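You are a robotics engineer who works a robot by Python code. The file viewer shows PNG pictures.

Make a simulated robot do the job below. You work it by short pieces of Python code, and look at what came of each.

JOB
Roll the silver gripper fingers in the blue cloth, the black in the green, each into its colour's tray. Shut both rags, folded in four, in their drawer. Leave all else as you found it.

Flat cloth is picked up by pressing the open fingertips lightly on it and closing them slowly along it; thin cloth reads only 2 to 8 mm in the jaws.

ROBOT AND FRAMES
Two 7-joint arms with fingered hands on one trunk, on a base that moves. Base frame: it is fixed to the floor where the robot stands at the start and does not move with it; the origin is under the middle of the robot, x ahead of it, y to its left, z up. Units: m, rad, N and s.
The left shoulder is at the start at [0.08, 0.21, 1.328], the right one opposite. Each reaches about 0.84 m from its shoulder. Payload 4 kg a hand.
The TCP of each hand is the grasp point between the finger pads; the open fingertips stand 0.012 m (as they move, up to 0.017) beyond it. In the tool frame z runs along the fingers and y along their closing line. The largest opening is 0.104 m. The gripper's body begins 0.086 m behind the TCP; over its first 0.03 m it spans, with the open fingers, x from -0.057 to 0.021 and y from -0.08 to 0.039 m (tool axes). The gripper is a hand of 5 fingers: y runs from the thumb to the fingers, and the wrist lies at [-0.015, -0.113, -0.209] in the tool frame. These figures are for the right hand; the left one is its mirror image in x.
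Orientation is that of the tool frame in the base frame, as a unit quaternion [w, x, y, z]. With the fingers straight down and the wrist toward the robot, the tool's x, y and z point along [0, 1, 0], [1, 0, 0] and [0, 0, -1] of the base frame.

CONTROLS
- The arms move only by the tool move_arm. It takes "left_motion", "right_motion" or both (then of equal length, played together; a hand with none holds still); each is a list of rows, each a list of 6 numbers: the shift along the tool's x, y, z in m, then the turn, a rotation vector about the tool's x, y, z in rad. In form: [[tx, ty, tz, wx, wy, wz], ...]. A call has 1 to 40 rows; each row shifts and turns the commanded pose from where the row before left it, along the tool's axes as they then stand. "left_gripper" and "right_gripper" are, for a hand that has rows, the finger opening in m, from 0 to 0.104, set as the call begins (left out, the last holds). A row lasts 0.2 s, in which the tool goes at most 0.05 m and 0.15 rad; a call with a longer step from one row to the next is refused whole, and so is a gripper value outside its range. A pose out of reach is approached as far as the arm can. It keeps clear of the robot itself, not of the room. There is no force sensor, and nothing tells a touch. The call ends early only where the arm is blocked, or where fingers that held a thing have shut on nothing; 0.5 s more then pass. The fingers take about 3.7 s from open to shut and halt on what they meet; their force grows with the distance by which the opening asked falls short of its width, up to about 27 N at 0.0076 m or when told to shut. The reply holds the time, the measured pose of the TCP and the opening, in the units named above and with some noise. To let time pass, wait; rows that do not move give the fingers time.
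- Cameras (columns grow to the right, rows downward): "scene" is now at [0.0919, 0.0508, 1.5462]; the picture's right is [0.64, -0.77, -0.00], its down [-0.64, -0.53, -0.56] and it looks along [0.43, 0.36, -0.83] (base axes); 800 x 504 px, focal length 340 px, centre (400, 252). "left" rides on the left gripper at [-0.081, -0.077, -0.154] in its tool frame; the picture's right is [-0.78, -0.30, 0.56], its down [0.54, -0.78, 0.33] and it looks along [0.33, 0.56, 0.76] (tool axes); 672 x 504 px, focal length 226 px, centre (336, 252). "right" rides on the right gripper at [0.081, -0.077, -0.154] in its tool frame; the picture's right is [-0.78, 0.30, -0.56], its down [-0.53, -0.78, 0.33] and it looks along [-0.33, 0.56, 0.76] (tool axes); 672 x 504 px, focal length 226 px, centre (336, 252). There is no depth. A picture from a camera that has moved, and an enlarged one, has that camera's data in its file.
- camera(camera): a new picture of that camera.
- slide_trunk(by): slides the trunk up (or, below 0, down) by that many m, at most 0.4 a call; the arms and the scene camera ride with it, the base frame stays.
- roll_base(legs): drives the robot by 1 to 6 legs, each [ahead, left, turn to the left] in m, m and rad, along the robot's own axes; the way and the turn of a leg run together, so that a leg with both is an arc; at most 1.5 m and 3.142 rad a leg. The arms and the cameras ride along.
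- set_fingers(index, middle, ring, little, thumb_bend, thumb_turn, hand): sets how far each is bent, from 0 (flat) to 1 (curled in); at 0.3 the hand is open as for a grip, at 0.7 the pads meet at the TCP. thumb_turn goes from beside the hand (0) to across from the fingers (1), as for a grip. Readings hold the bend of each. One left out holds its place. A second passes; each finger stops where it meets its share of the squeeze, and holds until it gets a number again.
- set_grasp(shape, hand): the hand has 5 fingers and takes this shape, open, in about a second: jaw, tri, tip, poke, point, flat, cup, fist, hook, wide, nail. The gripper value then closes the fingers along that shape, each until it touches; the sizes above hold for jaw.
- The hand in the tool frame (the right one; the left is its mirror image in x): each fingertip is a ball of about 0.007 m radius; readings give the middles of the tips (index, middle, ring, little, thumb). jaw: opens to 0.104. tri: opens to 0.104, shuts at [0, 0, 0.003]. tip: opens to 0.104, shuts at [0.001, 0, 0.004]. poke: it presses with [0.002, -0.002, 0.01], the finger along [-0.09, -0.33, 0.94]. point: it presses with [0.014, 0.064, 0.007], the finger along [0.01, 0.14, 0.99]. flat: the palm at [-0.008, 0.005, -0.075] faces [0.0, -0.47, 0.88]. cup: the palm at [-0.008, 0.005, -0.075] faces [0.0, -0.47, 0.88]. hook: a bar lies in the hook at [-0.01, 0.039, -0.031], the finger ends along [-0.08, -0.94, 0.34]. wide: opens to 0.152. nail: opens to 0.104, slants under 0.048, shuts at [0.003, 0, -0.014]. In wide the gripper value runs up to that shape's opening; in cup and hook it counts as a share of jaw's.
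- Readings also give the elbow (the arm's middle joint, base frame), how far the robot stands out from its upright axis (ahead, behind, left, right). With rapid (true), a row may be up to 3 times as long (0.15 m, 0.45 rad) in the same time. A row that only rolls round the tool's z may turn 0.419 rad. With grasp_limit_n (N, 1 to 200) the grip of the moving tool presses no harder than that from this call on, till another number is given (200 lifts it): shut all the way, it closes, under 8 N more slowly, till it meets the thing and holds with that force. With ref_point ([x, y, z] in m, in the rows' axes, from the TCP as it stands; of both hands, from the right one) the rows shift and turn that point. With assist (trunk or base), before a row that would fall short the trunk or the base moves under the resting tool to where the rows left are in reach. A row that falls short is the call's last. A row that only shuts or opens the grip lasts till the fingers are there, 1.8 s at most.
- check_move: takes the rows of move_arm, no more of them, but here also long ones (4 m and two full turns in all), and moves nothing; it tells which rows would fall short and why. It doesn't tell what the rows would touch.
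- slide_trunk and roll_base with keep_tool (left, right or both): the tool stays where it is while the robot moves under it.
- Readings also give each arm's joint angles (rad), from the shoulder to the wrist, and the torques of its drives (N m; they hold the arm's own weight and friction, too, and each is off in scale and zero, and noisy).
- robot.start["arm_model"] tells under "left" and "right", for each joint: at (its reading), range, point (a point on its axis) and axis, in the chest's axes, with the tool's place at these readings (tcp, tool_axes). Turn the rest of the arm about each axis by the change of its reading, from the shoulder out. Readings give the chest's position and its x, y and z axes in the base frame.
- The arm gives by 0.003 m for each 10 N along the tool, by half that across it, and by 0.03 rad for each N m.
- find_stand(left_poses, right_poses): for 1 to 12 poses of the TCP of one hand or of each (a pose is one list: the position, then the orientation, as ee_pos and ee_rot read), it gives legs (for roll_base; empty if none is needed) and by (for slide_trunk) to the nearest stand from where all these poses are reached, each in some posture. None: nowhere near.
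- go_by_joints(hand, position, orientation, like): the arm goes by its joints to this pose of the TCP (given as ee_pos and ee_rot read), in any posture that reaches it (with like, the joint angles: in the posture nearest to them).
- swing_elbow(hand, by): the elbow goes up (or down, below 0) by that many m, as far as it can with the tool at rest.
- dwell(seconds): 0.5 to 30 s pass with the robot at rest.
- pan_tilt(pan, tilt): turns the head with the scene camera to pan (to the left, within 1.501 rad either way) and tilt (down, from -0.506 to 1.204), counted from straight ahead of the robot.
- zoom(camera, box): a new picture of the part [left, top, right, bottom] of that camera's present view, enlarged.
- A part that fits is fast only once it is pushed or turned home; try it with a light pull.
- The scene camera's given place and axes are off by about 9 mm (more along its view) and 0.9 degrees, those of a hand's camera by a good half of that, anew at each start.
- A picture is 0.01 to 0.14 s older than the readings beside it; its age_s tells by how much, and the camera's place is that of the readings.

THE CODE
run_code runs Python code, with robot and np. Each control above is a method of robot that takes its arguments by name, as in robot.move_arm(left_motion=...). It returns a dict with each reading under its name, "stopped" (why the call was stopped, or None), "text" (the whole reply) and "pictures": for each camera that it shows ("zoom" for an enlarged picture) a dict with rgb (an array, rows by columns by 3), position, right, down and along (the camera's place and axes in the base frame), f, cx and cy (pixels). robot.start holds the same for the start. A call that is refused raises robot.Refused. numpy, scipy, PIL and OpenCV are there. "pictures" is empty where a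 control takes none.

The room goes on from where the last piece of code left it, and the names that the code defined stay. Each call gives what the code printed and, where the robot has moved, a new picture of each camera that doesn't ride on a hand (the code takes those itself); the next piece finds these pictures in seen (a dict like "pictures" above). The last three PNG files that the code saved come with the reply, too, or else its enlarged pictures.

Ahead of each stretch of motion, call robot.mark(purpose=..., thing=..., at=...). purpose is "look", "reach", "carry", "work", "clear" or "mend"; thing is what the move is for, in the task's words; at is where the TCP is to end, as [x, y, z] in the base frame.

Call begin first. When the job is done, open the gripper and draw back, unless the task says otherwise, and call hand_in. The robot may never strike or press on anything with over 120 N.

Request:
begin()

```text
The code runs in /workdir/runs/start0.
t: 0.0
left_ee_pos: [0.2647, 0.336, 0.825]
left_ee_rot: [-0.001, 0.707, 0.707, -0.001]
left_finger_gap: 0.1036
left_shape: jaw
left_bend: [0.3, 0.3, 0.3, 0.3, 0.3, 0.97]
left_fingertips: [[-0.0059, 0.0581, 0.0025], [0.0109, 0.0581, 0.0044], [0.0281, 0.0605, 0.0001], [0.0435, 0.0568, -0.0194], [-0.0003, -0.0585, 0.0016]]
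left_joint angles: [0.51, -0.471, 0.34, 1.838, 0.716, -1.005, -1.056]
left_joint torques: [-0.23, -0.1, 0.41, 5.77, 0.66, 0.39, 0.02]
left_elbow: [-0.05, 0.129, 1.069]
right_ee_pos: [0.4245, 0.051, 0.9053]
right_ee_rot: [-0.001, 0.707, 0.707, -0.001]
right_finger_gap: 0.1036
right_shape: jaw
right_bend: [0.3, 0.3, 0.3, 0.3, 0.3, 0.97]
right_fingertips: [[0.0057, 0.0577, 0.0033], [-0.0108, 0.0586, 0.0039], [-0.028, 0.0595, -0.0002], [-0.0437, 0.0568, -0.0191], [0.0001, -0.0598, 0.0018]]
right_joint angles: [-0.592, 0.234, -0.272, 1.562, -0.424, -1.363, 0.869]
right_joint torques: [-0.38, 8.51, 0.13, 6.0, -0.69, 0.57, -0.07]
right_elbow: [0.125, -0.186, 1.031]
trunk travel left (down, up): [-0.703, 0.137]
robot x, y, heading: [0.0014, -0.0037, -0.001]
stands out: [0.5, 0.27, 0.4, 0.3]
chest position: [0.0015, 0.0008, 1.3276]
chest axes: [[1.0, 0.0, -0.0011], [0.0, 1.0, -0.0006], [0.0011, 0.0006, 1.0]]
head pan, tilt: [0.691, 0.977]
at 0 s; pictures: scene
```

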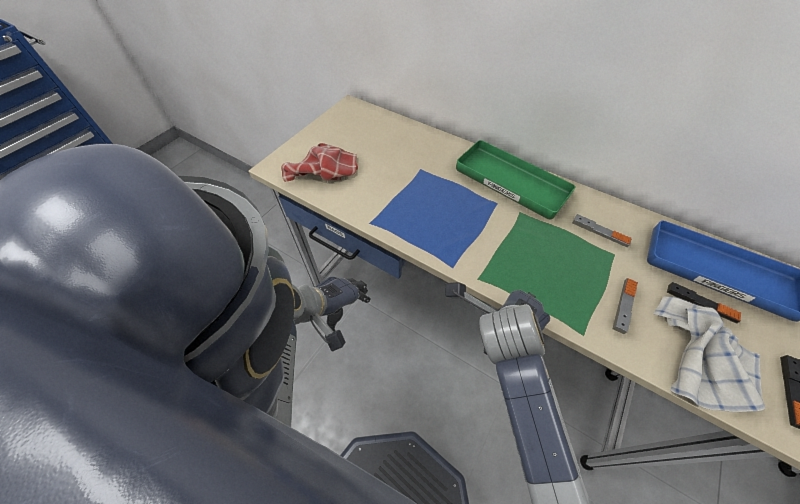

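```python
from PIL import Image
import json
print(robot.start.keys())
print({k:(v if k!='rgb' else v.shape) for k,v in robot.start['pictures']['scene'].items()})
print(robot.start['arm_model'])
r=robot.zoom(camera='scene',box=[240,90,520,300]); Image.fromarray(r['pictures']['zoom']['rgb']).save('z1.png')
r=robot.zoom(camera='scene',box=[520,190,800,440]); Image.fromarray(r['pictures']['zoom']['rgb']).save('z2.png')
print({k:(v if k!='rgb' else v.shape) for k,v in r['pictures']['zoom'].items()})
```

```text
dict_keys(['stopped', 'text', 't', 'left_ee_pos', 'left_ee_rot', 'left_finger_gap', 'left_shape', 'left_bend', 'left_fingertips', 'left_joint angles', 'left_joint torques', 'left_elbow', 'right_ee_pos', 'right_ee_rot', 'right_finger_gap', 'right_shape', 'right_bend', 'right_fingertips', 'right_joint angles', 'right_joint torques', 'right_elbow', 'trunk travel left (down, up)', 'robot x, y, heading', 'stands out', 'chest position', 'chest axes', 'head pan, tilt', 'pictures', 'arm_model'])
{'position': array([0.0919, 0.0508, 1.5462]), 'right': array([ 6.376e-01, -7.703e-01, -2.000e-04]), 'down': array([-0.6395, -0.5291, -0.5577]), 'along': array([ 0.4295,  0.3558, -0.83  ]), 'f': 339.8, 'cx': 400.0, 'cy': 252.0, 'age_s': 0.026, 'rgb': (504, 800, 3)}
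{'left': {'at': [0.50981, -0.47194, 0.34051, 1.83783, 0.71541, -1.00531, -1.05645], 'range': [[-1.8675, 1.8675], [-1.15192, 2.16421], [-2.56563, 2.56563], [0.03491, 2.56563], [-2.86234, 2.86234], [-2.00713, 2.00713], [-3.00197, 3.00197]], 'point': [[0.0784, 0.2091, 0.0703], [0.0785, 0.2092, 0.0003], [0.0429, 0.1893, -0.0799], [-0.0516, 0.1288, -0.2585], [0.0158, 0.1999, -0.2561], [0.1494, 0.3498, -0.2922], [0.1915, 0.3499, -0.3481]], 'axis': [[-0.0011, -0.0006, 1.0], [0.488, -0.8729, 0.0], [0.3957, 0.2213, 0.8913], [0.7198, -0.6775, -0.1514], [-0.6545, -0.735, 0.177], [0.695, -0.4928, 0.5236], [-0.602, -0.0006, 0.7985]], 'slides': [False, False, False, False, False, False, False], 'tcp': [0.2629, 0.335, -0.5014], 'tool_axes': [[0.0004, 1.0, 0.0011], [1.0, -0.0004, 0.0002], [0.0002, 0.0011, -1.0]]}, 'right': {'at': [-0.59184, 0.2337, -0.27157, 1.56242, -0.42464, -1.36258, 0.86865], 'range': [[-1.8675, 1.8675], [-1.15192, 2.16421], [-2.56563, 2.56563], [0.03491, 2.56563], [-2.86234, 2.86234], [-2.00713, 2.00713], [-3.00197, 3.00197]], 'point': [[0.0784, -0.2109, 0.0701], [0.0785, -0.2108, 0.0001], [0.0959, -0.1991, -0.0875], [0.1239, -0.1868, -0.2962], [0.1806, -0.1176, -0.256], [0.309, 0.0346, -0.2119], [0.3511, 0.0347, -0.2678]], 'axis': [[0.0011, 0.0006, -1.0], [0.5578, -0.83, 0.0001], [0.1933, 0.1298, -0.9725], [0.7539, -0.654, 0.0626], [0.6295, 0.7463, 0.216], [0.6095, -0.6468, 0.4585], [0.6016, 0.0007, -0.7988]], 'slides': [False, False, False, False, False, False, False], 'tcp': [0.4225, 0.0498, -0.4211], 'tool_axes': [[0.0006, 1.0, 0.0013], [1.0, -0.0006, -0.0002], [-0.0002, 0.0013, -1.0]]}}
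{'position': array([0.0919, 0.0508, 1.5462]), 'right': array([ 6.376e-01, -7.703e-01, -2.000e-04]), 'down': array([-0.6395, -0.5291, -0.5577]), 'along': array([ 0.4295,  0.3558, -0.83  ]), 'f': 685.0, 'cx': -6.4, 'cy': 125.0, 'age_s': 0.026, 'rgb': (504, 800, 3)}
at 0 s; pictures: z1.png, z2.png
```

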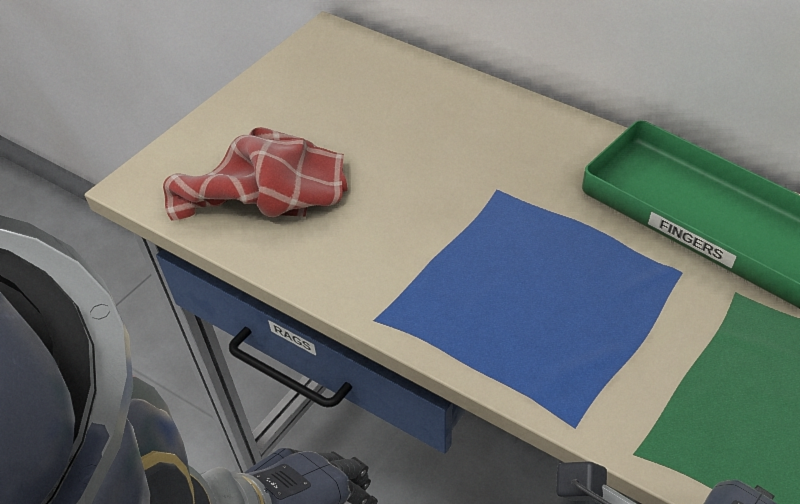

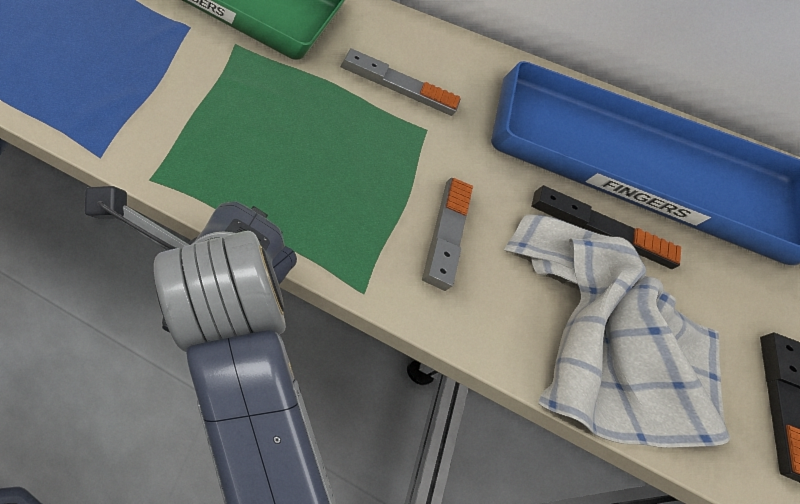

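```python
import cv2
from scipy.spatial.transform import Rotation as Rot
P0=robot.start['pictures']['scene']
def ray(p,u,v):
    d=np.array(p['along'])+np.array(p['right'])*(u-p['cx'])/p['f']+np.array(p['down'])*(v-p['cy'])/p['f']
    return np.array(p['position']),d/np.linalg.norm(d)
def onz(p,u,v,z):
    o,d=ray(p,u,v); return o+d*(z-o[2])/d[2]
def proj(p,X):
    X=np.array(X)-np.array(p['position']); a=X@np.array(p['along'])
    return np.array([p['cx']+p['f']*(X@np.array(p['right']))/a, p['cy']+p['f']*(X@np.array(p['down']))/a]).T
def tri(*obs):
    A=np.zeros((3,3));b=np.zeros(3)
    for p,u,v in obs:
        o,d=ray(p,u,v); M=np.eye(3)-np.outer(d,d); A+=M;b+=M@o
    X=np.linalg.solve(A,b)
    return X,[np.round(proj(p,X)-np.array([u,v]),1) for p,u,v in obs]
def save(p,n): Image.fromarray(p['rgb']).save(n)
def zoom(cam,box,n=None):
    p=robot.zoom(camera=cam,box=list(box))['pictures']['zoom']
    if n: save(p,n)
    return p
def cam(c,n=None):
    p=robot.camera(camera=c)['pictures'][c]
    if n: save(p,n)
    return p
np.set_printoptions(precision=4,suppress=True,linewidth=160)
Z1a=zoom('scene',[240,90,520,300]); Z2a=zoom('scene',[520,190,800,440])
L0=cam('left','l0.png'); R0=cam('right','r0.png')
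robot.mark(purpose='look',thing='the right end of the table',at=[0.4245,0.051,0.9053])
r=robot.pan_tilt(pan=-0.35,tilt=0.9)
print(r['text'])
```

```text
t: 1.7
left_ee_pos: [0.2649, 0.3359, 0.8254]
left_ee_rot: [-0.001, 0.707, 0.707, -0.001]
left_finger_gap: 0.1036
left_shape: jaw
left_bend: [0.3, 0.3, 0.3, 0.3, 0.3, 0.97]
left_fingertips: [[-0.0059, 0.0581, 0.0025], [0.0109, 0.0581, 0.0044], [0.0281, 0.0605, 0.0001], [0.0435, 0.0568, -0.0194], [-0.0003, -0.0585, 0.0016]]
left_joint angles: [0.51, -0.471, 0.34, 1.84, 0.714, -1.007, -1.054]
left_joint torques: [-0.18, 0.0, 0.56, 5.76, 0.65, 0.41, 0.02]
left_elbow: [-0.05, 0.13, 1.069]
right_ee_pos: [0.4245, 0.0507, 0.9051]
right_ee_rot: [-0.001, 0.707, 0.707, -0.001]
right_finger_gap: 0.1036
right_shape: jaw
right_bend: [0.3, 0.3, 0.3, 0.3, 0.3, 0.97]
right_fingertips: [[0.0057, 0.0577, 0.0033], [-0.0108, 0.0586, 0.0039], [-0.028, 0.0595, -0.0002], [-0.0437, 0.0568, -0.0191], [0.0001, -0.0598, 0.0018]]
right_joint angles: [-0.592, 0.234, -0.271, 1.562, -0.424, -1.363, 0.867]
right_joint torques: [-0.41, 8.26, 0.16, 5.98, -0.68, 0.56, -0.06]
right_elbow: [0.125, -0.186, 1.031]
trunk travel left (down, up): [-0.703, 0.137]
robot x, y, heading: [0.0014, -0.0037, -0.001]
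stands out: [0.5, 0.27, 0.4, 0.3]
chest position: [0.0015, 0.0008, 1.3276]
chest axes: [[1.0, 0.0, -0.0011], [0.0, 1.0, -0.0006], [0.0011, 0.0006, 1.0]]
head pan, tilt: [-0.353, 0.901]
at 2 s; pictures: scene, l0.png, r0.png
```

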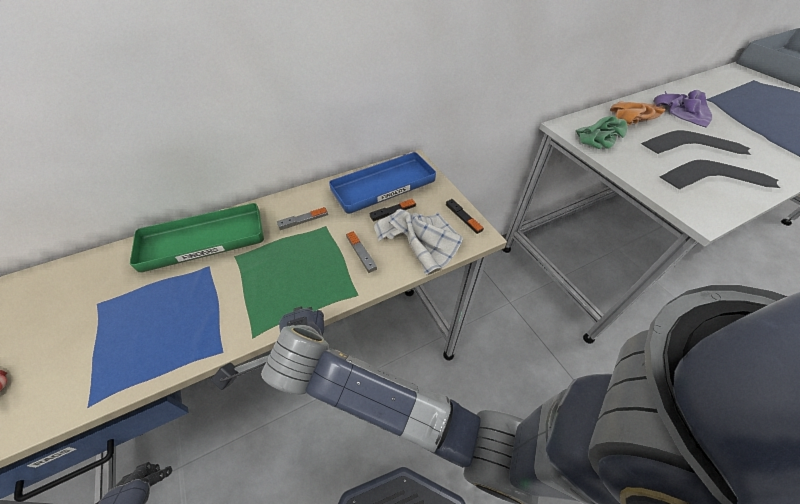

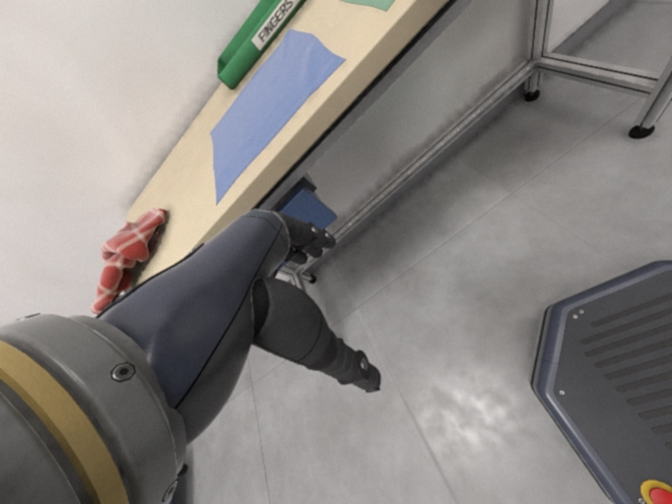

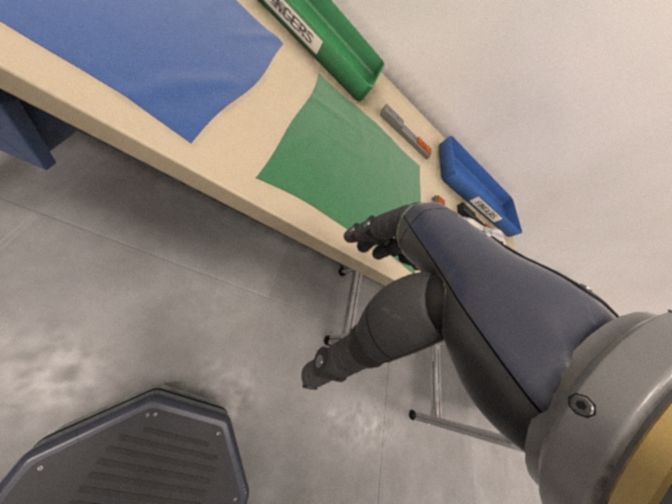

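```python
P1=seen['scene']
Z3=zoom('scene',[320,140,520,290],'z3.png')
Z4=zoom('scene',[70,190,370,420],'z4.png')
ZR=zoom('right',[160,0,460,225],'z5.png')
for p in (P1,L0,R0): print({k:(v if k!='rgb' else v.shape) for k,v in p.items()})
```

```text
{'position': array([ 0.11  , -0.0279,  1.5525]), 'right': array([-0.3446, -0.9388,  0.0009]), 'down': array([-0.7363,  0.2696, -0.6206]), 'along': array([ 0.5823, -0.2145, -0.7841]), 'f': 339.8, 'cx': 400.0, 'cy': 252.0, 'age_s': 0.047, 'rgb': (504, 800, 3)}
{'position': array([0.1876, 0.2539, 0.9788]), 'right': array([-0.2961, -0.7765, -0.5562]), 'down': array([-0.778 ,  0.5339, -0.3312]), 'along': array([ 0.5542,  0.3347, -0.7622]), 'f': 226.4, 'cx': 336.0, 'cy': 252.0, 'age_s': 0.024, 'rgb': (504, 672, 3)}
{'position': array([0.3472, 0.1326, 1.0601]), 'right': array([ 0.298 , -0.776 ,  0.5559]), 'down': array([-0.7771, -0.5354, -0.331 ]), 'along': array([ 0.5544, -0.3334, -0.7625]), 'f': 226.4, 'cx': 336.0, 'cy': 252.0, 'age_s': 0.023, 'rgb': (504, 672, 3)}
at 2 s; pictures: z3.png, z4.png, z5.png
```

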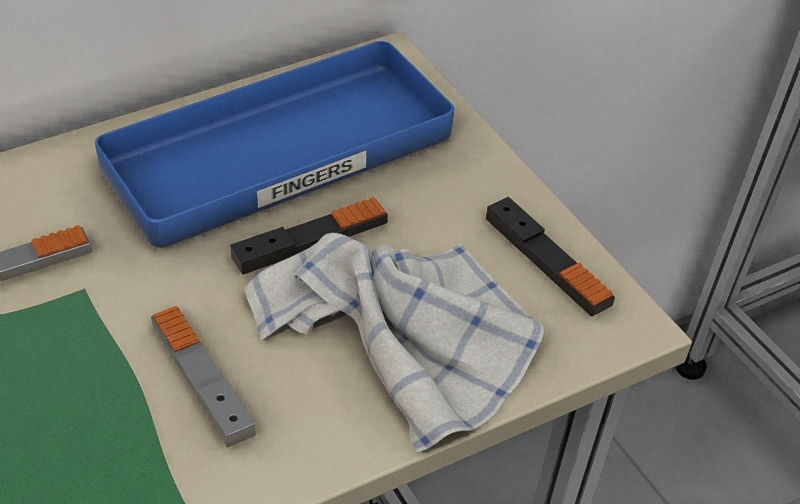

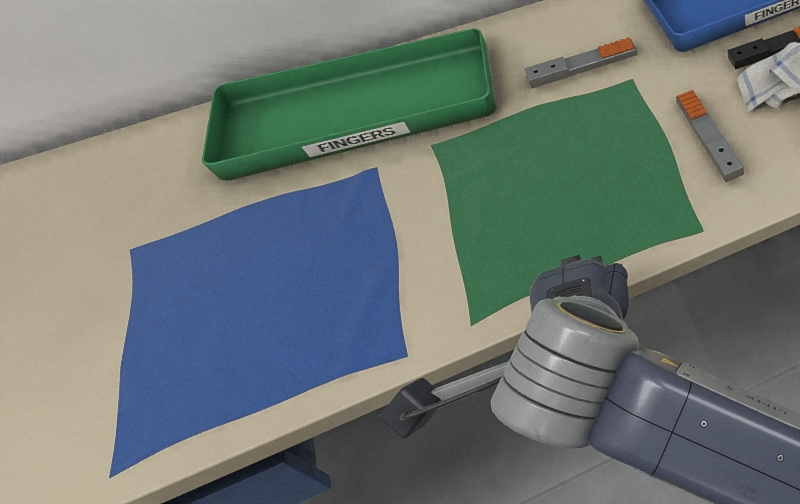

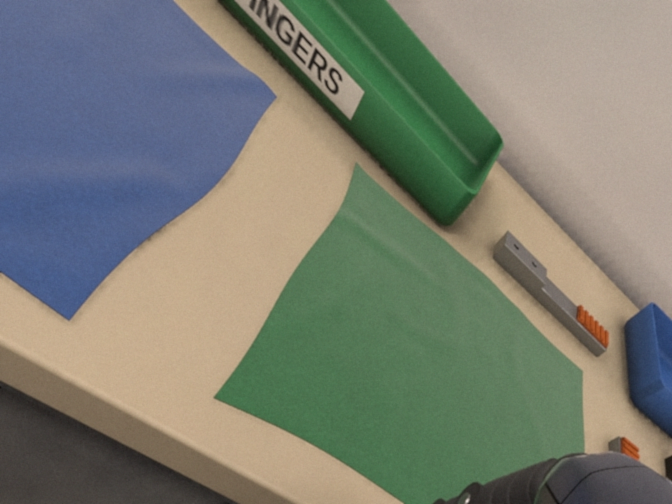

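```python
pts={'bNR':[(Z1a,577,428),(Z4,408,356),(ZR,70,320),(L0,346,61)],
'bFR':[(Z1a,682,272),(Z4,377,167),(ZR,276,97),(L0,291,29)],
'bNL':[(Z1a,373,320),(Z4,109,477),(L0,217,204)],
'gNL':[(Z1a,634,454),(Z4,471,325),(ZR,215,398)],
'gFL':[(Z1a,735,292),(Z4,431,146),(ZR,356,163)],
'gFR':[(Z2a,427,130),(Z4,633,79),(ZR,583,371)]}
for k,v in pts.items(): print(k,*tri(*v))
for k in ('bNR','bFR'): print(k,tri(*pts[k][2:]))
```

```text
bNR [0.5005 0.2208 0.8519] [array([ 1.2, -3.1]), array([6.9, 0.5]), array([-4.3, 12.7]), array([-6.8, -0.4])]
bFR [0.7456 0.2448 0.8556] [array([ 2.3, -3. ]), array([4.6, 1.9]), array([-4.4, 14.7]), array([-5.7, -2.3])]
bNL [0.4767 0.4716 0.848 ] [array([ 3.3, -3.5]), array([11.9,  0.1]), array([-4.8,  3.6])]
gNL [0.4915 0.156  0.8858] [array([ 1.2, -3.7]), array([1.8, 3.5]), array([ 0.5, -0.1])]
gFL [0.7386 0.1823 0.8744] [array([ 0.6, -3.5]), array([1.4, 2.7]), array([0.9, 0.9])]
gFR [ 0.7719 -0.0568  0.8671] [array([-0.5, -4.3]), array([-0.1,  1. ]), array([0.7, 5.5])]
bNR (array([0.5049, 0.2189, 0.8488]), [array([ 6.5, 15.3]), array([-5.2, -0.4])])
bFR (array([0.7582, 0.2441, 0.8511]), [array([ 2., 17.]), array([-4.8, -1.6])])
at 2 s; pictures: none, as the robot has not moved
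```

```python
ZL=zoom('left',[180,0,420,180],'z1.png')
ZLt=zoom('left',[260,200,520,395+0],None)
ZLt=zoom('left',[220,200,500,410],'z2.png')
ZRt=zoom('right',[200,190,480,400],'z3.png')
S0=robot.start
```

```text
at 2 s; pictures: z1.png, z2.png, z3.png
```

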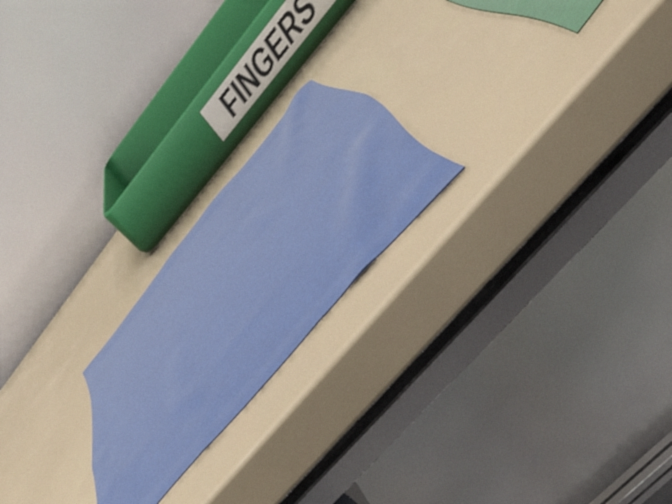

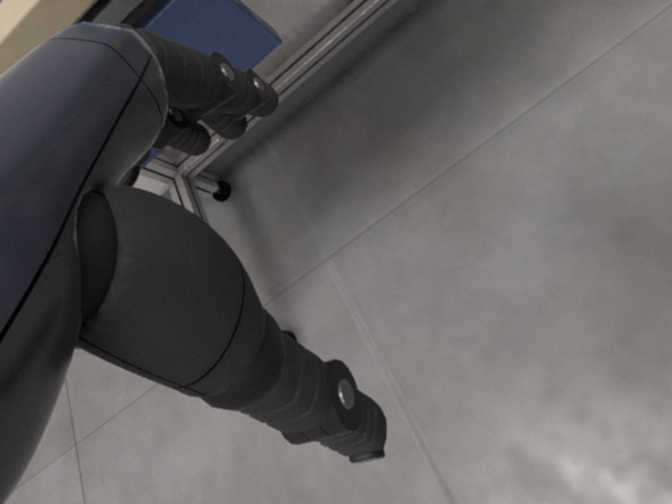

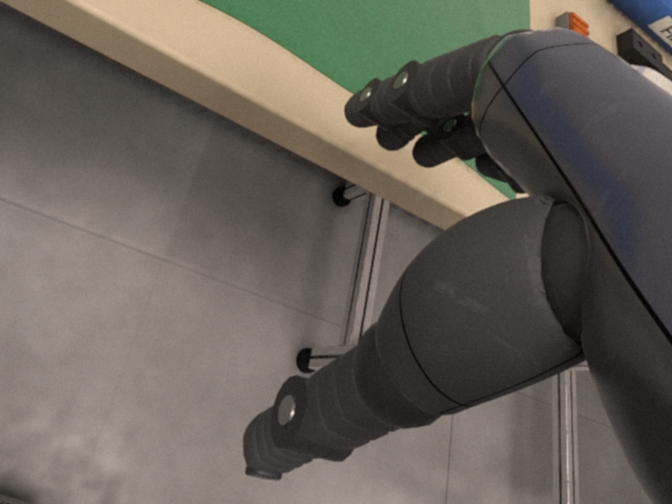

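```python
from scipy.optimize import least_squares
def q2R(q): return Rot.from_quat([q[1],q[2],q[3],q[0]]).as_matrix()
def R2q(R):
    q=Rot.from_matrix(R).as_quat(); return [q[3],q[0],q[1],q[2]]
for p in (P0,P1,Z1a,Z2a,Z3,Z4): p['cam']='scene'
for p in (L0,ZL,ZLt): p['cam']='left'
for p in (R0,ZR,ZRt): p['cam']='right'
CE={'scene':np.zeros(6),'left':np.zeros(6),'right':np.zeros(6)}
def fix(p,e=None):
    if e is None: e=CE[p['cam']]
    R=np.array([p['right'],p['down'],p['along']]).T
    R2=R@Rot.from_rotvec(e[3:]).as_matrix()
    return dict(position=np.array(p['position'])+R@e[:3],right=R2[:,0],down=R2[:,1],along=R2[:,2],f=p['f'],cx=p['cx'],cy=p['cy'],rgb=p.get('rgb'))
OBS={'bNR':[(Z1a,577,428),(Z4,408,356),(ZR,70,320),(ZL,465,168)],
'bFR':[(Z1a,682,272),(Z4,377,167),(ZR,276,97),(ZL,311,80)],
'bNL':[(Z1a,373,320),(Z4,109,477),(L0,217,204)],
'bFL':[(Z1a,497,190),(Z4,130,250),(ZL,83,373)],
'gNL':[(Z1a,634,454),(Z4,471,325),(ZR,215,398),(ZL,579,32),(Z2a,149,180)],
'gFL':[(Z1a,735,292),(Z4,431,146),(ZR,356,163),(Z2a,235,44)],
'gFR':[(Z2a,427,130),(Z4,633,79),(ZR,583,371),(Z3,85,289)],
'gNR':[(Z2a,364,294),(Z4,703,231)]}
FREE={'lab_bl':[(Z1a,648,226),(Z4,309,158),(ZL,222,141)],
'lab_tl':[(Z1a,651,211),(Z4,302,146),(ZL,200,113)],
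'lab_br':[(Z1a,731,268),(Z4,410,133),(ZR,351,120)],
'lab_tr':[(Z1a,735,256),(Z4,406,121),(ZR,364,93)],
'h1':[(Z2a,358,58),(Z4,537,72),(ZR,517,248)],
'h2':[(Z2a,376,65),(Z4,553,68),(ZR,534,264)],
'h3':[(Z2a,446,254),(Z3,221,398)],'h4':[(Z2a,443,271),(Z3,234,419)],
'h5':[(Z2a,553,197),(Z3,249,248)],'h6':[(Z2a,573,204),(Z3,273,241)]}
KNOWN=[]
def tipw(r,h,i): return np.array(r[h+'_ee_pos'])+q2R(r[h+'_ee_rot'])@np.array(r[h+'_fingertips'][i])
for h,p in (('left',ZLt),('right',ZRt)):
    print(h,[proj(p,tipw(r,h,i)) for i in range(5)])
def bundle(zt_prior=None,verbose=True):
    names=list(OBS)+list(FREE)
    x0=[np.concatenate([CE[c] for c in CE]),[0.87]]
    for k in OBS: x0.append(onz(OBS[k][0][0],*OBS[k][0][1:],0.87)[:2])
    for k in FREE: x0.append(tri(*FREE[k])[0])
    x0=np.concatenate(x0)
    def unpack(x):
        e={c:x[6*i:6*i+6] for i,c in enumerate(CE)}; zt=x[18]; i=19; X={}
        for k in OBS: X[k]=np.array([x[i],x[i+1],zt]); i+=2
        for k in FREE: X[k]=x[i:i+3]; i+=3
        return e,zt,X
    def res(x):
        e,zt,X=unpack(x); out=[]
        for k in names:
            for p,u,v in (OBS.get(k) or FREE[k]):
                out+=list((proj(fix(p,e[p['cam']]),X[k])-[u,v])/(1.0+p['f']*0.0008))
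        for p,u,v,Xk,s in KNOWN: out+=list((proj(fix(p,e[p['cam']]),Xk)-[u,v])/s)
        for c in CE:
            s=1 if c=='scene' else 0.55
            out+=list(e[c][:3]/(np.array([.005,.005,.008])*s))+list(e[c][3:]/(0.010*s))
        if zt_prior: out.append((zt-zt_prior[0])/zt_prior[1])
        return np.array(out)
    s=least_squares(res,x0,loss='soft_l1',x_scale=0.01)
    e,zt,X=unpack(s.x)
    cov=np.linalg.inv(s.jac.T@s.jac)
    if verbose:
        print('zt',zt,'+-',cov[18,18]**.5,'cost',s.cost); print(e)
        for k in names: print(k,X[k],[tuple(np.round(proj(fix(p,e[p['cam']]),X[k])-[u,v],1).tolist()) for p,u,v in (OBS.get(k) or FREE[k])])
    return e,zt,X
e,zt,X=bundle()
```

```text
left [array([248.0792,  93.2   ]), array([220.2769, 117.1867]), array([182.4347, 131.1744]), array([123.3364, 142.9494]), array([338.6507, 405.31  ])]
right [array([353.9907, 119.5402]), array([383.6587, 140.3151]), array([420.3796, 157.3052]), array([479.1136, 168.1832]), array([261.9728, 433.6322])]
zt 0.8536565816917407 +- 0.00481734762548273 cost 10.63385386970253
{'scene': array([ 0.0039,  0.0066,  0.0007,  0.0126,  0.0024, -0.0034]), 'left': array([-0.0061, -0.0005, -0.0027,  0.0012, -0.0029, -0.0028]), 'right': array([-0.0011,  0.0001,  0.0043, -0.0109, -0.0014,  0.    ])}
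bNR [0.5023 0.2183 0.8537] [(-1.3, 0.2), (0.0, -0.2), (0.1, -0.1), (0.0, -0.2)]
bFR [0.7528 0.2437 0.8537] [(0.6, 0.6), (-0.0, 0.3), (0.2, 0.2), (-0.6, 0.3)]
bNL [0.4759 0.4666 0.8537] [(0.5, -0.0), (0.2, -0.1), (-0.3, 0.7)]
bFL [0.7256 0.491  0.8537] [(-0.6, -0.3), (0.0, 0.1), (0.1, -0.3)]
gNL [0.5137 0.1578 0.8537] [(-0.3, 0.5), (0.8, 0.5), (-0.1, -0.4), (-0.2, -0.0), (0.6, 0.2)]
gFL [0.765  0.1833 0.8537] [(0.4, 0.0), (0.0, -0.4), (-0.6, 0.4), (0.0, -0.3)]
gFR [ 0.7906 -0.0644  0.8537] [(0.5, 0.0), (-0.3, 0.2), (0.1, -0.0), (-0.2, 0.3)]
gNR [ 0.5409 -0.088   0.8537] [(-0.2, -0.4), (0.5, 0.1)]
lab_bl [0.784  0.3126 0.863 ] [(-1.0, -1.9), (0.5, 0.3), (0.4, -0.2)]
lab_tl [0.7878 0.3129 0.8809] [(0.6, -0.0), (-0.5, 0.4), (0.1, -0.0)]
lab_br [0.7834 0.2017 0.8641] [(0.3, 0.4), (0.5, -0.2), (-0.3, -0.3)]
lab_tr [0.7864 0.2021 0.8813] [(1.8, 0.1), (-1.7, 0.7), (0.0, 0.1)]
h1 [0.8302 0.0471 0.868 ] [(-0.2, 0.2), (-0.2, -0.3), (0.0, 0.1)]
h2 [0.8323 0.0264 0.8683] [(-1.8, 0.0), (0.1, -1.6), (0.2, 0.4)]
h3 [ 0.6395 -0.138   0.856 ] [(0.1, -0.3), (0.1, 0.3)]
h4 [ 0.6111 -0.1401  0.8641] [(-0.0, 0.1), (-0.0, -0.1)]
h5 [ 0.7862 -0.2067  0.8579] [(0.1, -0.3), (0.1, 0.3)]
h6 [ 0.808  -0.2342  0.8392] [(-0.3, 1.2), (-0.5, -1.3)]
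at 2 s; pictures: none, as the robot has not moved
```

```python
CE.update(e); ZT=0.853
def ortho(p,x0,x1,y0,y1,z=None,s=1000,grid=0.05,name=None):
    if z is None: z=ZT
    q=fix(p); H=int(round((x1-x0)*s)); W=int(round((y1-y0)*s))
    xs=x1-(np.arange(H)+.5)/s; ys=y1-(np.arange(W)+.5)/s
    G=np.stack(np.broadcast_arrays(xs[:,None],ys[None,:],z),-1).reshape(-1,3)
    uv=proj(q,G).reshape(H,W,2).astype(np.float32)-0.5
    im=cv2.remap(np.ascontiguousarray(p['rgb']),uv[...,0],uv[...,1],cv2.INTER_CUBIC)
    if grid:
        ov=im.copy()
        for x in np.arange(np.ceil(x0/grid-1e-6)*grid,x1,grid):
            v=int(round((x1-x)*s)); cv2.line(ov,(0,v),(W,v),(255,255,0),1)
        for y in np.arange(np.ceil(y0/grid-1e-6)*grid,y1,grid):
            u=int(round((y1-y)*s)); cv2.line(ov,(u,0),(u,H),(255,255,0),1)
        im=cv2.addWeighted(ov,0.3,im,0.7,0)
        for x in np.arange(np.ceil(x0/grid-1e-6)*grid,x1,grid):
            cv2.putText(im,'%.2f'%x,(2,int((x1-x)*s)-2),cv2.FONT_HERSHEY_SIMPLEX,0.38,(255,0,0),1,cv2.LINE_AA)
        for y in np.arange(np.ceil(y0/grid-1e-6)*grid,y1,grid):
            cv2.putText(im,'%.2f'%y,(int((y1-y)*s)+2,11),cv2.FONT_HERSHEY_SIMPLEX,0.38,(255,0,0),1,cv2.LINE_AA)
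    if name: Image.fromarray(im).save(name)
    return im
ortho(P0,0.35,1.05,-0.1,1.0,name='o1.png',s=1000)
ortho(P1,0.35,1.05,-0.65,0.55,name='o2.png',s=1000)
ortho(Z3,0.45,1.05,-0.62,0.0,name='o3.png',s=1500);
```

```text
at 2 s; pictures: o1.png, o2.png, o3.png
```

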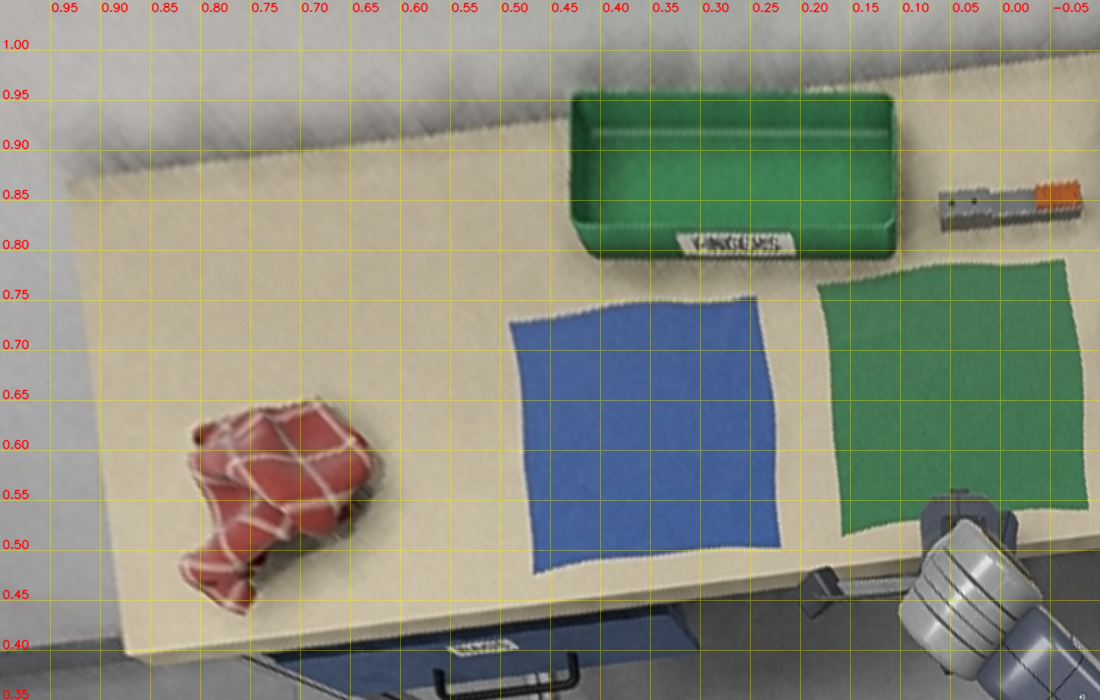

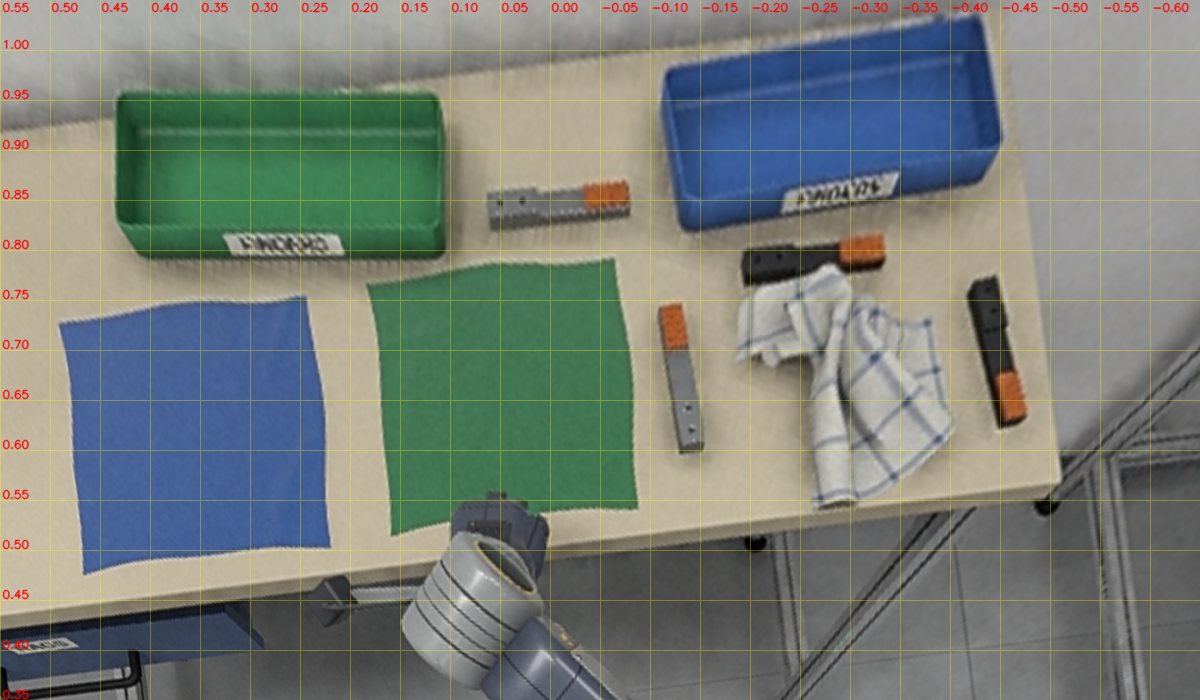

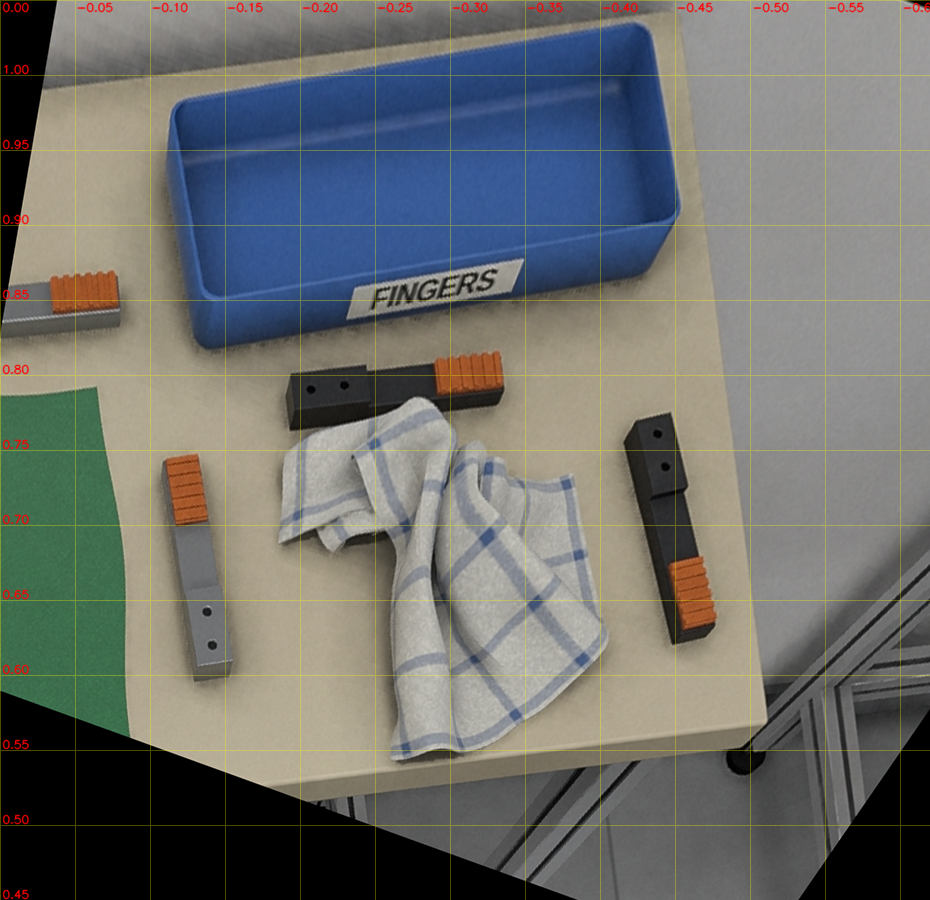

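```python
TH=0.122
RT=Rot.from_rotvec([0,0,TH]).as_matrix()
def W(u,v,h=0.0): return RT@np.array([u,v,0])+np.array([0,0,ZT+h])   # table frame -> base frame
def T(X): return RT.T@np.array(X)-np.array([0,0,ZT])
RD=np.array([[0,1,0],[1,0,0],[0,0,-1.]]).T
def ORI(yaw=0,pitch=0,roll=0):
    # degrees; yaw about z in table frame; pitch>0: fingers point ahead (wrist back); roll about the horizontal closing line
    return RT@Rot.from_euler('z',yaw,degrees=True).as_matrix()@Rot.from_euler('x',roll,degrees=True).as_matrix()@Rot.from_euler('y',-pitch,degrees=True).as_matrix()@RD
AM=robot.start['arm_model']
def fk(h,q):
    m=AM[h]; R=np.eye(3); t=np.zeros(3); P=[];A=[]
    for i in range(7):
        p=np.array(m['point'][i]); a=np.array(m['axis'][i]); a=a/np.linalg.norm(a)
        P.append(R@p+t); A.append(R@a)
        Ri=Rot.from_rotvec(a*(q[i]-m['at'][i])).as_matrix()
        t=t+R@(p-Ri@p); R=R@Ri
    return R@np.array(m['tcp'])+t, R@np.array(m['tool_axes']).T, np.array(P), np.array(A)
def chest(u,v,z=1.3276,hd=0.0):
    c=W(u,v); c[2]=z; return c,Rot.from_rotvec([0,0,TH+hd]).as_matrix()
def ik(h,pos,R,ch,q0=None,it=150):
    m=AM[h]; c,Rc=ch; pos=Rc.T@(pos-c); R=Rc.T@R
    q=np.array(m['at'] if q0 is None else q0,float); lo,hi=np.array(m['range']).T; lo=lo+0.05;hi=hi-0.05
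    for k in range(it):
        p,Rt,P,A=fk(h,q)
        er=np.concatenate([pos-p,0.3*Rot.from_matrix(R@Rt.T).as_rotvec()])
        if np.linalg.norm(er)<2e-4: break
        J=np.vstack([np.cross(A,p-P).T,0.3*A.T])
        n=np.linalg.norm(er); er2=er*min(1,0.05/n)
        free=np.ones(7,bool)
        for _ in range(3):
            Jf=J*free; dq=Jf.T@np.linalg.solve(Jf@Jf.T+1e-4*np.eye(6),er2)
            bad=((q+dq<lo)|(q+dq>hi))&free
            if not bad.any(): break
            free&=~bad
        q=np.clip(q+dq,lo,hi)
    return q,np.linalg.norm(er),Rc@P[3]+c
def reach(h,pos,R,ch):
    q,e,el=ik(h,pos,R,ch); return '%s err %.3f q %s elbow %s'%(h,e,np.round(q,2),np.round(T(el),2))
for ub,vb in ((0.15,0.10),):
    ch=chest(ub,vb)
    for nm,h,p,o in [('S1','left',(0.8255,-0.112),(-3,0)),('S1','right',(0.8255,-0.112),(-3,0)),('S2+','right',(0.644,-0.21),(91,0)),('S2-','right',(0.644,-0.21),(-89,0)),('S2-','left',(0.644,-0.21),(-89,0)),
      ('blue','right',(0.68,0.277),(0,0)),('blue','left',(0.68,0.277),(0,0)),('bFR','right',(0.76,0.17),(25,0)),('bFL','left',(0.76,0.38),(-25,0)),('bNR','right',(0.54,0.17),(25,0)),('bNL','left',(0.54,0.38),(-25,0)),
      ('gFL','left',(0.76,0.07),(-25,0)),('gNL','left',(0.54,0.07),(-25,0)),('gNR','right',(0.54,-0.14),(25,0)),('B1','right',(0.746,-0.352),(0,0)),('B2+','right',(0.631,-0.523),(96,0)),('B2-','right',(0.631,-0.523),(-84,0)),
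      ('btray','right',(0.866,-0.373),(2,0)),('btray','right',(0.866,-0.373),(2,15)),('gtray','left',(0.878,0.149),(-7,0)),('gtray','right',(0.878,0.149),(-7,0))]:
        print(nm,o,reach(h,W(*p,0.012),ORI(*o),ch))
Zf=zoom('scene',[335,222,395,282],'z1.png'); Zf['cam']='scene'
Zg=zoom('scene',[270,195,340,239],'z2.png'); Zg['cam']='scene'
ZRs=zoom('right',[372,95,442,165],'z3.png'); ZRs['cam']='right'
```

```text
S1 (-3, 0) left err 0.073 q [-0.63  1.12 -0.82  0.13  0.16 -0.66  1.05] elbow [0.45 0.17 0.33]
S1 (-3, 0) right err 0.000 q [ 0.01  0.72  0.02  0.74 -0.04 -0.81  0.03] elbow [ 0.41 -0.11  0.24]
S2+ (91, 0) right err 0.000 q [ 0.4   0.72  0.13  0.74  0.48 -1.77 -2.05] elbow [ 0.4  -0.18  0.24]
S2- (-89, 0) right err 0.000 q [-0.14  0.41  0.16  1.2  -0.71 -1.58  1.53] elbow [ 0.33 -0.09  0.19]
S2- (-89, 0) left err 0.050 q [-0.72  0.98 -0.28  0.35  0.79 -0.8  -1.  ] elbow [0.41 0.16 0.29]
blue (0, 0) right err 0.000 q [-0.75  0.82 -0.28  0.58 -0.37 -1.03  1.11] elbow [0.38 0.03 0.26]
blue (0, 0) left err 0.000 q [ 0.31  0.22 -0.44  1.45  0.   -1.01  0.15] elbow [0.27 0.33 0.18]
bFR (25, 0) right err 0.000 q [-0.38  0.74 -0.21  0.71  0.07 -0.8   0.12] elbow [ 0.4  -0.04  0.24]
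bFL (-25, 0) left err 0.000 q [ 0.27  0.6   0.04  0.91  0.46 -1.07 -0.88] elbow [0.38 0.35 0.22]
bNR (25, 0) right err 0.000 q [-0.53  0.1  -0.29  1.56 -0.23 -1.07  0.44] elbow [ 0.24 -0.11  0.17]
bNL (-25, 0) left err 0.000 q [ 0.33 -0.09  0.21  1.73  0.56 -1.29 -1.03] elbow [0.19 0.29 0.18]
gFL (-25, 0) left err 0.000 q [-0.1   0.73 -0.68  0.82  0.32 -0.81  0.2 ] elbow [0.42 0.3  0.24]
gNL (-25, 0) left err 0.000 q [ 1.02 -0.25 -1.48  1.65 -0.25 -0.98  0.01] elbow [0.17 0.26 0.18]
gNR (25, 0) right err 0.000 q [-0.16 -0.17  0.48  1.79  0.54 -1.17 -0.82] elbow [ 0.16 -0.11  0.18]
B1 (0, 0) right err 0.000 q [ 0.43  0.71  0.31  0.77  0.25 -0.97 -0.82] elbow [ 0.4  -0.18  0.24]
B2+ (96, 0) right err 0.106 q [ 0.9   1.07 -0.07  0.29  0.41 -1.68 -2.56] elbow [ 0.39 -0.31  0.31]
B2- (-84, 0) right err 0.000 q [ 0.48  0.74  0.48  0.75 -0.79 -0.96  0.84] elbow [ 0.4  -0.19  0.24]
btray (2, 0) right err 0.051 q [ 0.5   1.01 -0.11  0.29  0.52 -0.68 -0.74] elbow [ 0.44 -0.23  0.3 ]
btray (2, 15) right err 0.046 q [ 0.6   0.85 -0.3   0.47  0.94 -0.54 -0.96] elbow [ 0.4  -0.24  0.26]
gtray (-7, 0) left err 0.020 q [-0.19  0.99 -0.29  0.29  0.09 -0.61  0.26] elbow [0.47 0.27 0.29]
gtray (-7, 0) right err 0.063 q [-0.31  0.95 -0.55  0.45 -0.08 -0.79  0.93] elbow [ 0.45 -0.05  0.29]
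at 2 s; pictures: z1.png, z2.png, z3.png
```

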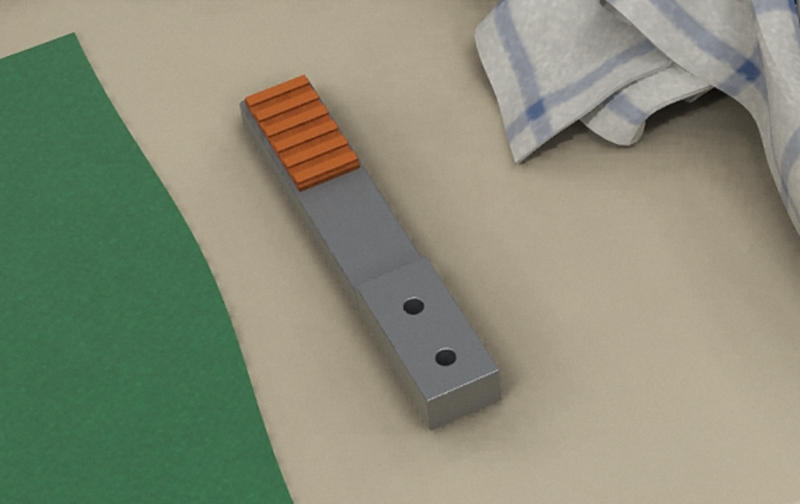

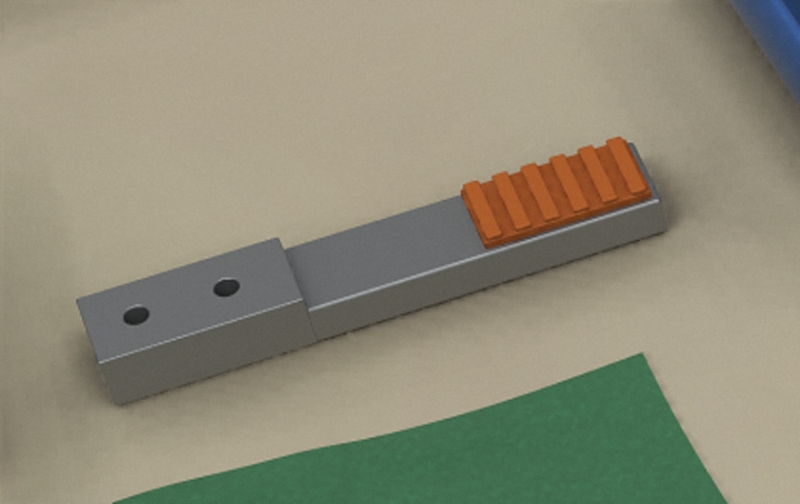

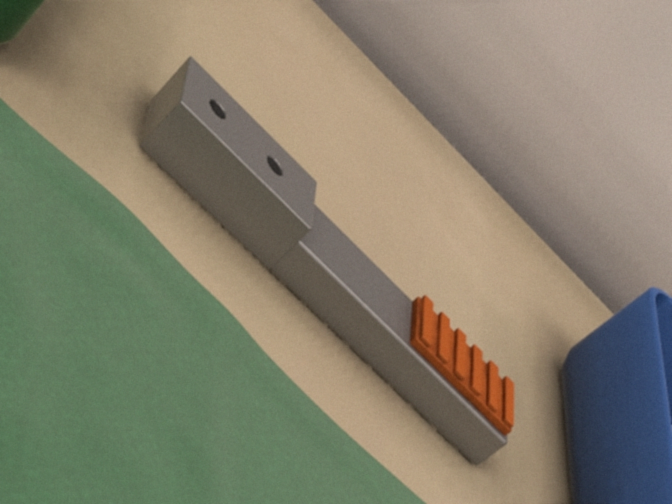

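```python
FREE['h1']+=[(Zg,136,316),(ZRs,217,109)]; FREE['h2']+=[(Zg,226,288),(ZRs,275,166)]
FREE['h3']+=[(Zf,413,306)];FREE['h4']+=[(Zf,445,357)]
FREE['s1a']=[(Zg,77,299),(ZRs,191,57)]; FREE['s1b']=[(Zg,100,362),(ZRs,182,103)]
FREE['s1c']=[(Zg,303,299),(ZRs,312,229)];FREE['s1d']=[(Zg,659,200),(ZRs,508,441)]
OBS['s1e']=[(Zg,117,405),(ZRs,140,146)];OBS['s1f']=[(Zg,665,232),(ZRs,477,465)]
OBS['gFR']+=[(Zg,643,352),(Zf,75,32)]
e,zt,X=bundle(); CE.update(e); ZT=zt
for k in ('s1a','s1b','s1c','s1d','s1e','s1f','h1','h2'): print(k,T(X[k]))
q=fix(Zf)
for n,(u,v,h) in dict(bl=(431,429,0),br=(501,400,0),tl=(428,400,.015),tr=(498,370,.015),fl=(240,102,.012),h3=(413,306,.015),h4=(445,357,.015),ml=(357,288,.015),mr=(426,258,.015)).items(): print(n,T(onz(q,u,v,ZT+h)))
```

```text
zt 0.8536731776000317 +- 0.00482449704643876 cost 12.219888836157942
{'scene': array([ 0.0038,  0.0058,  0.0008,  0.0117,  0.0026, -0.0036]), 'left': array([-0.0062, -0.0006, -0.0027,  0.0012, -0.0027, -0.0029]), 'right': array([-0.0011,  0.0002,  0.0044, -0.0104, -0.0009, -0.0002])}
bNR [0.5024 0.2183 0.8537] [(-1.2, 0.3), (0.0, -0.3), (0.0, -0.1), (0.0, -0.3)]
bFR [0.7528 0.2437 0.8537] [(0.7, 0.5), (-0.1, 0.1), (0.2, 0.3), (-0.7, 0.3)]
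bNL [0.4758 0.4665 0.8537] [(0.5, -0.1), (0.3, -0.1), (-0.3, 0.7)]
bFL [0.7254 0.4908 0.8537] [(-0.6, -0.3), (0.0, 0.1), (0.2, -0.3)]
gNL [0.5137 0.1578 0.8537] [(-0.2, 0.6), (0.7, 0.4), (-0.1, -0.3), (-0.2, -0.0), (0.6, 0.2)]
gFL [0.765  0.1833 0.8537] [(0.4, -0.0), (-0.1, -0.6), (-0.7, 0.5), (0.0, -0.3)]
gFR [ 0.7911 -0.0648  0.8537] [(0.9, -0.0), (-0.2, -0.3), (0.2, 0.1), (-0.0, -0.5), (-0.3, 1.4), (-0.6, 0.6)]
gNR [ 0.541  -0.088   0.8537] [(-0.2, -0.3), (0.4, 0.0)]
s1e [0.8172 0.0588 0.8537] [(-1.3, 0.7), (0.7, 0.0)]
s1f [ 0.8307 -0.0793  0.8537] [(0.8, -0.3), (-0.4, -0.1)]
lab_bl [0.7837 0.3126 0.863 ] [(-1.0, -1.8), (0.5, 0.3), (0.4, -0.2)]
lab_tl [0.7875 0.3129 0.8809] [(0.6, 0.0), (-0.6, 0.3), (0.1, -0.0)]
lab_br [0.7829 0.2016 0.8645] [(0.3, 0.5), (0.4, -0.3), (-0.3, -0.2)]
lab_tr [0.7859 0.202  0.8816] [(1.8, 0.2), (-1.9, 0.7), (0.0, 0.2)]
h1 [0.8301 0.0481 0.8684] [(-0.8, -0.3), (-1.2, -0.5), (-0.6, -0.9), (1.1, 0.0), (0.7, 1.1)]
h2 [0.8321 0.0264 0.8686] [(-1.7, 0.0), (-0.0, -1.9), (0.3, 0.4), (0.4, 0.2), (-0.0, -0.1)]
h3 [ 0.6379 -0.1373  0.8584] [(0.1, -0.3), (-0.4, 0.0), (0.6, 0.3)]
h4 [ 0.6101 -0.1396  0.866 ] [(0.0, -0.1), (-0.5, -0.5), (0.7, 0.6)]
h5 [ 0.7858 -0.2066  0.8584] [(0.0, -0.1), (0.0, 0.1)]
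h6 [ 0.8072 -0.2339  0.84  ] [(-0.4, 1.4), (-0.6, -1.5)]
s1a [0.8408 0.061  0.8684] [(0.4, 0.1), (-0.1, -0.1)]
s1b [0.8177 0.0583 0.8682] [(1.2, 0.4), (-0.1, -0.4)]
s1c [0.8221 0.0094 0.8686] [(0.5, 0.2), (-0.0, -0.2)]
s1d [ 0.8311 -0.0793  0.8644] [(-0.3, -0.1), (0.0, 0.1)]
s1a [ 0.842  -0.0418  0.0147]
s1b [ 0.8187 -0.0416  0.0146]
s1c [ 0.8171 -0.0907  0.0149]
s1d [ 0.8153 -0.1799  0.0107]
s1e [ 0.8182 -0.041   0.    ]
s1f [ 0.8148 -0.1798  0.    ]
h1 [ 0.8298 -0.0532  0.0147]
h2 [ 0.8291 -0.075   0.015 ]
bl [ 0.5751 -0.2012  0.    ]
br [ 0.5753 -0.2243  0.    ]
tl [ 0.5748 -0.2012  0.015 ]
tr [ 0.5755 -0.2241  0.015 ]
fl [ 0.7126 -0.1957  0.012 ]
h3 [ 0.609  -0.2113  0.015 ]
h4 [ 0.587  -0.2121  0.015 ]
ml [ 0.623  -0.1989  0.015 ]
mr [ 0.6242 -0.2223  0.015 ]
at 2 s; pictures: none, as the robot has not moved
```

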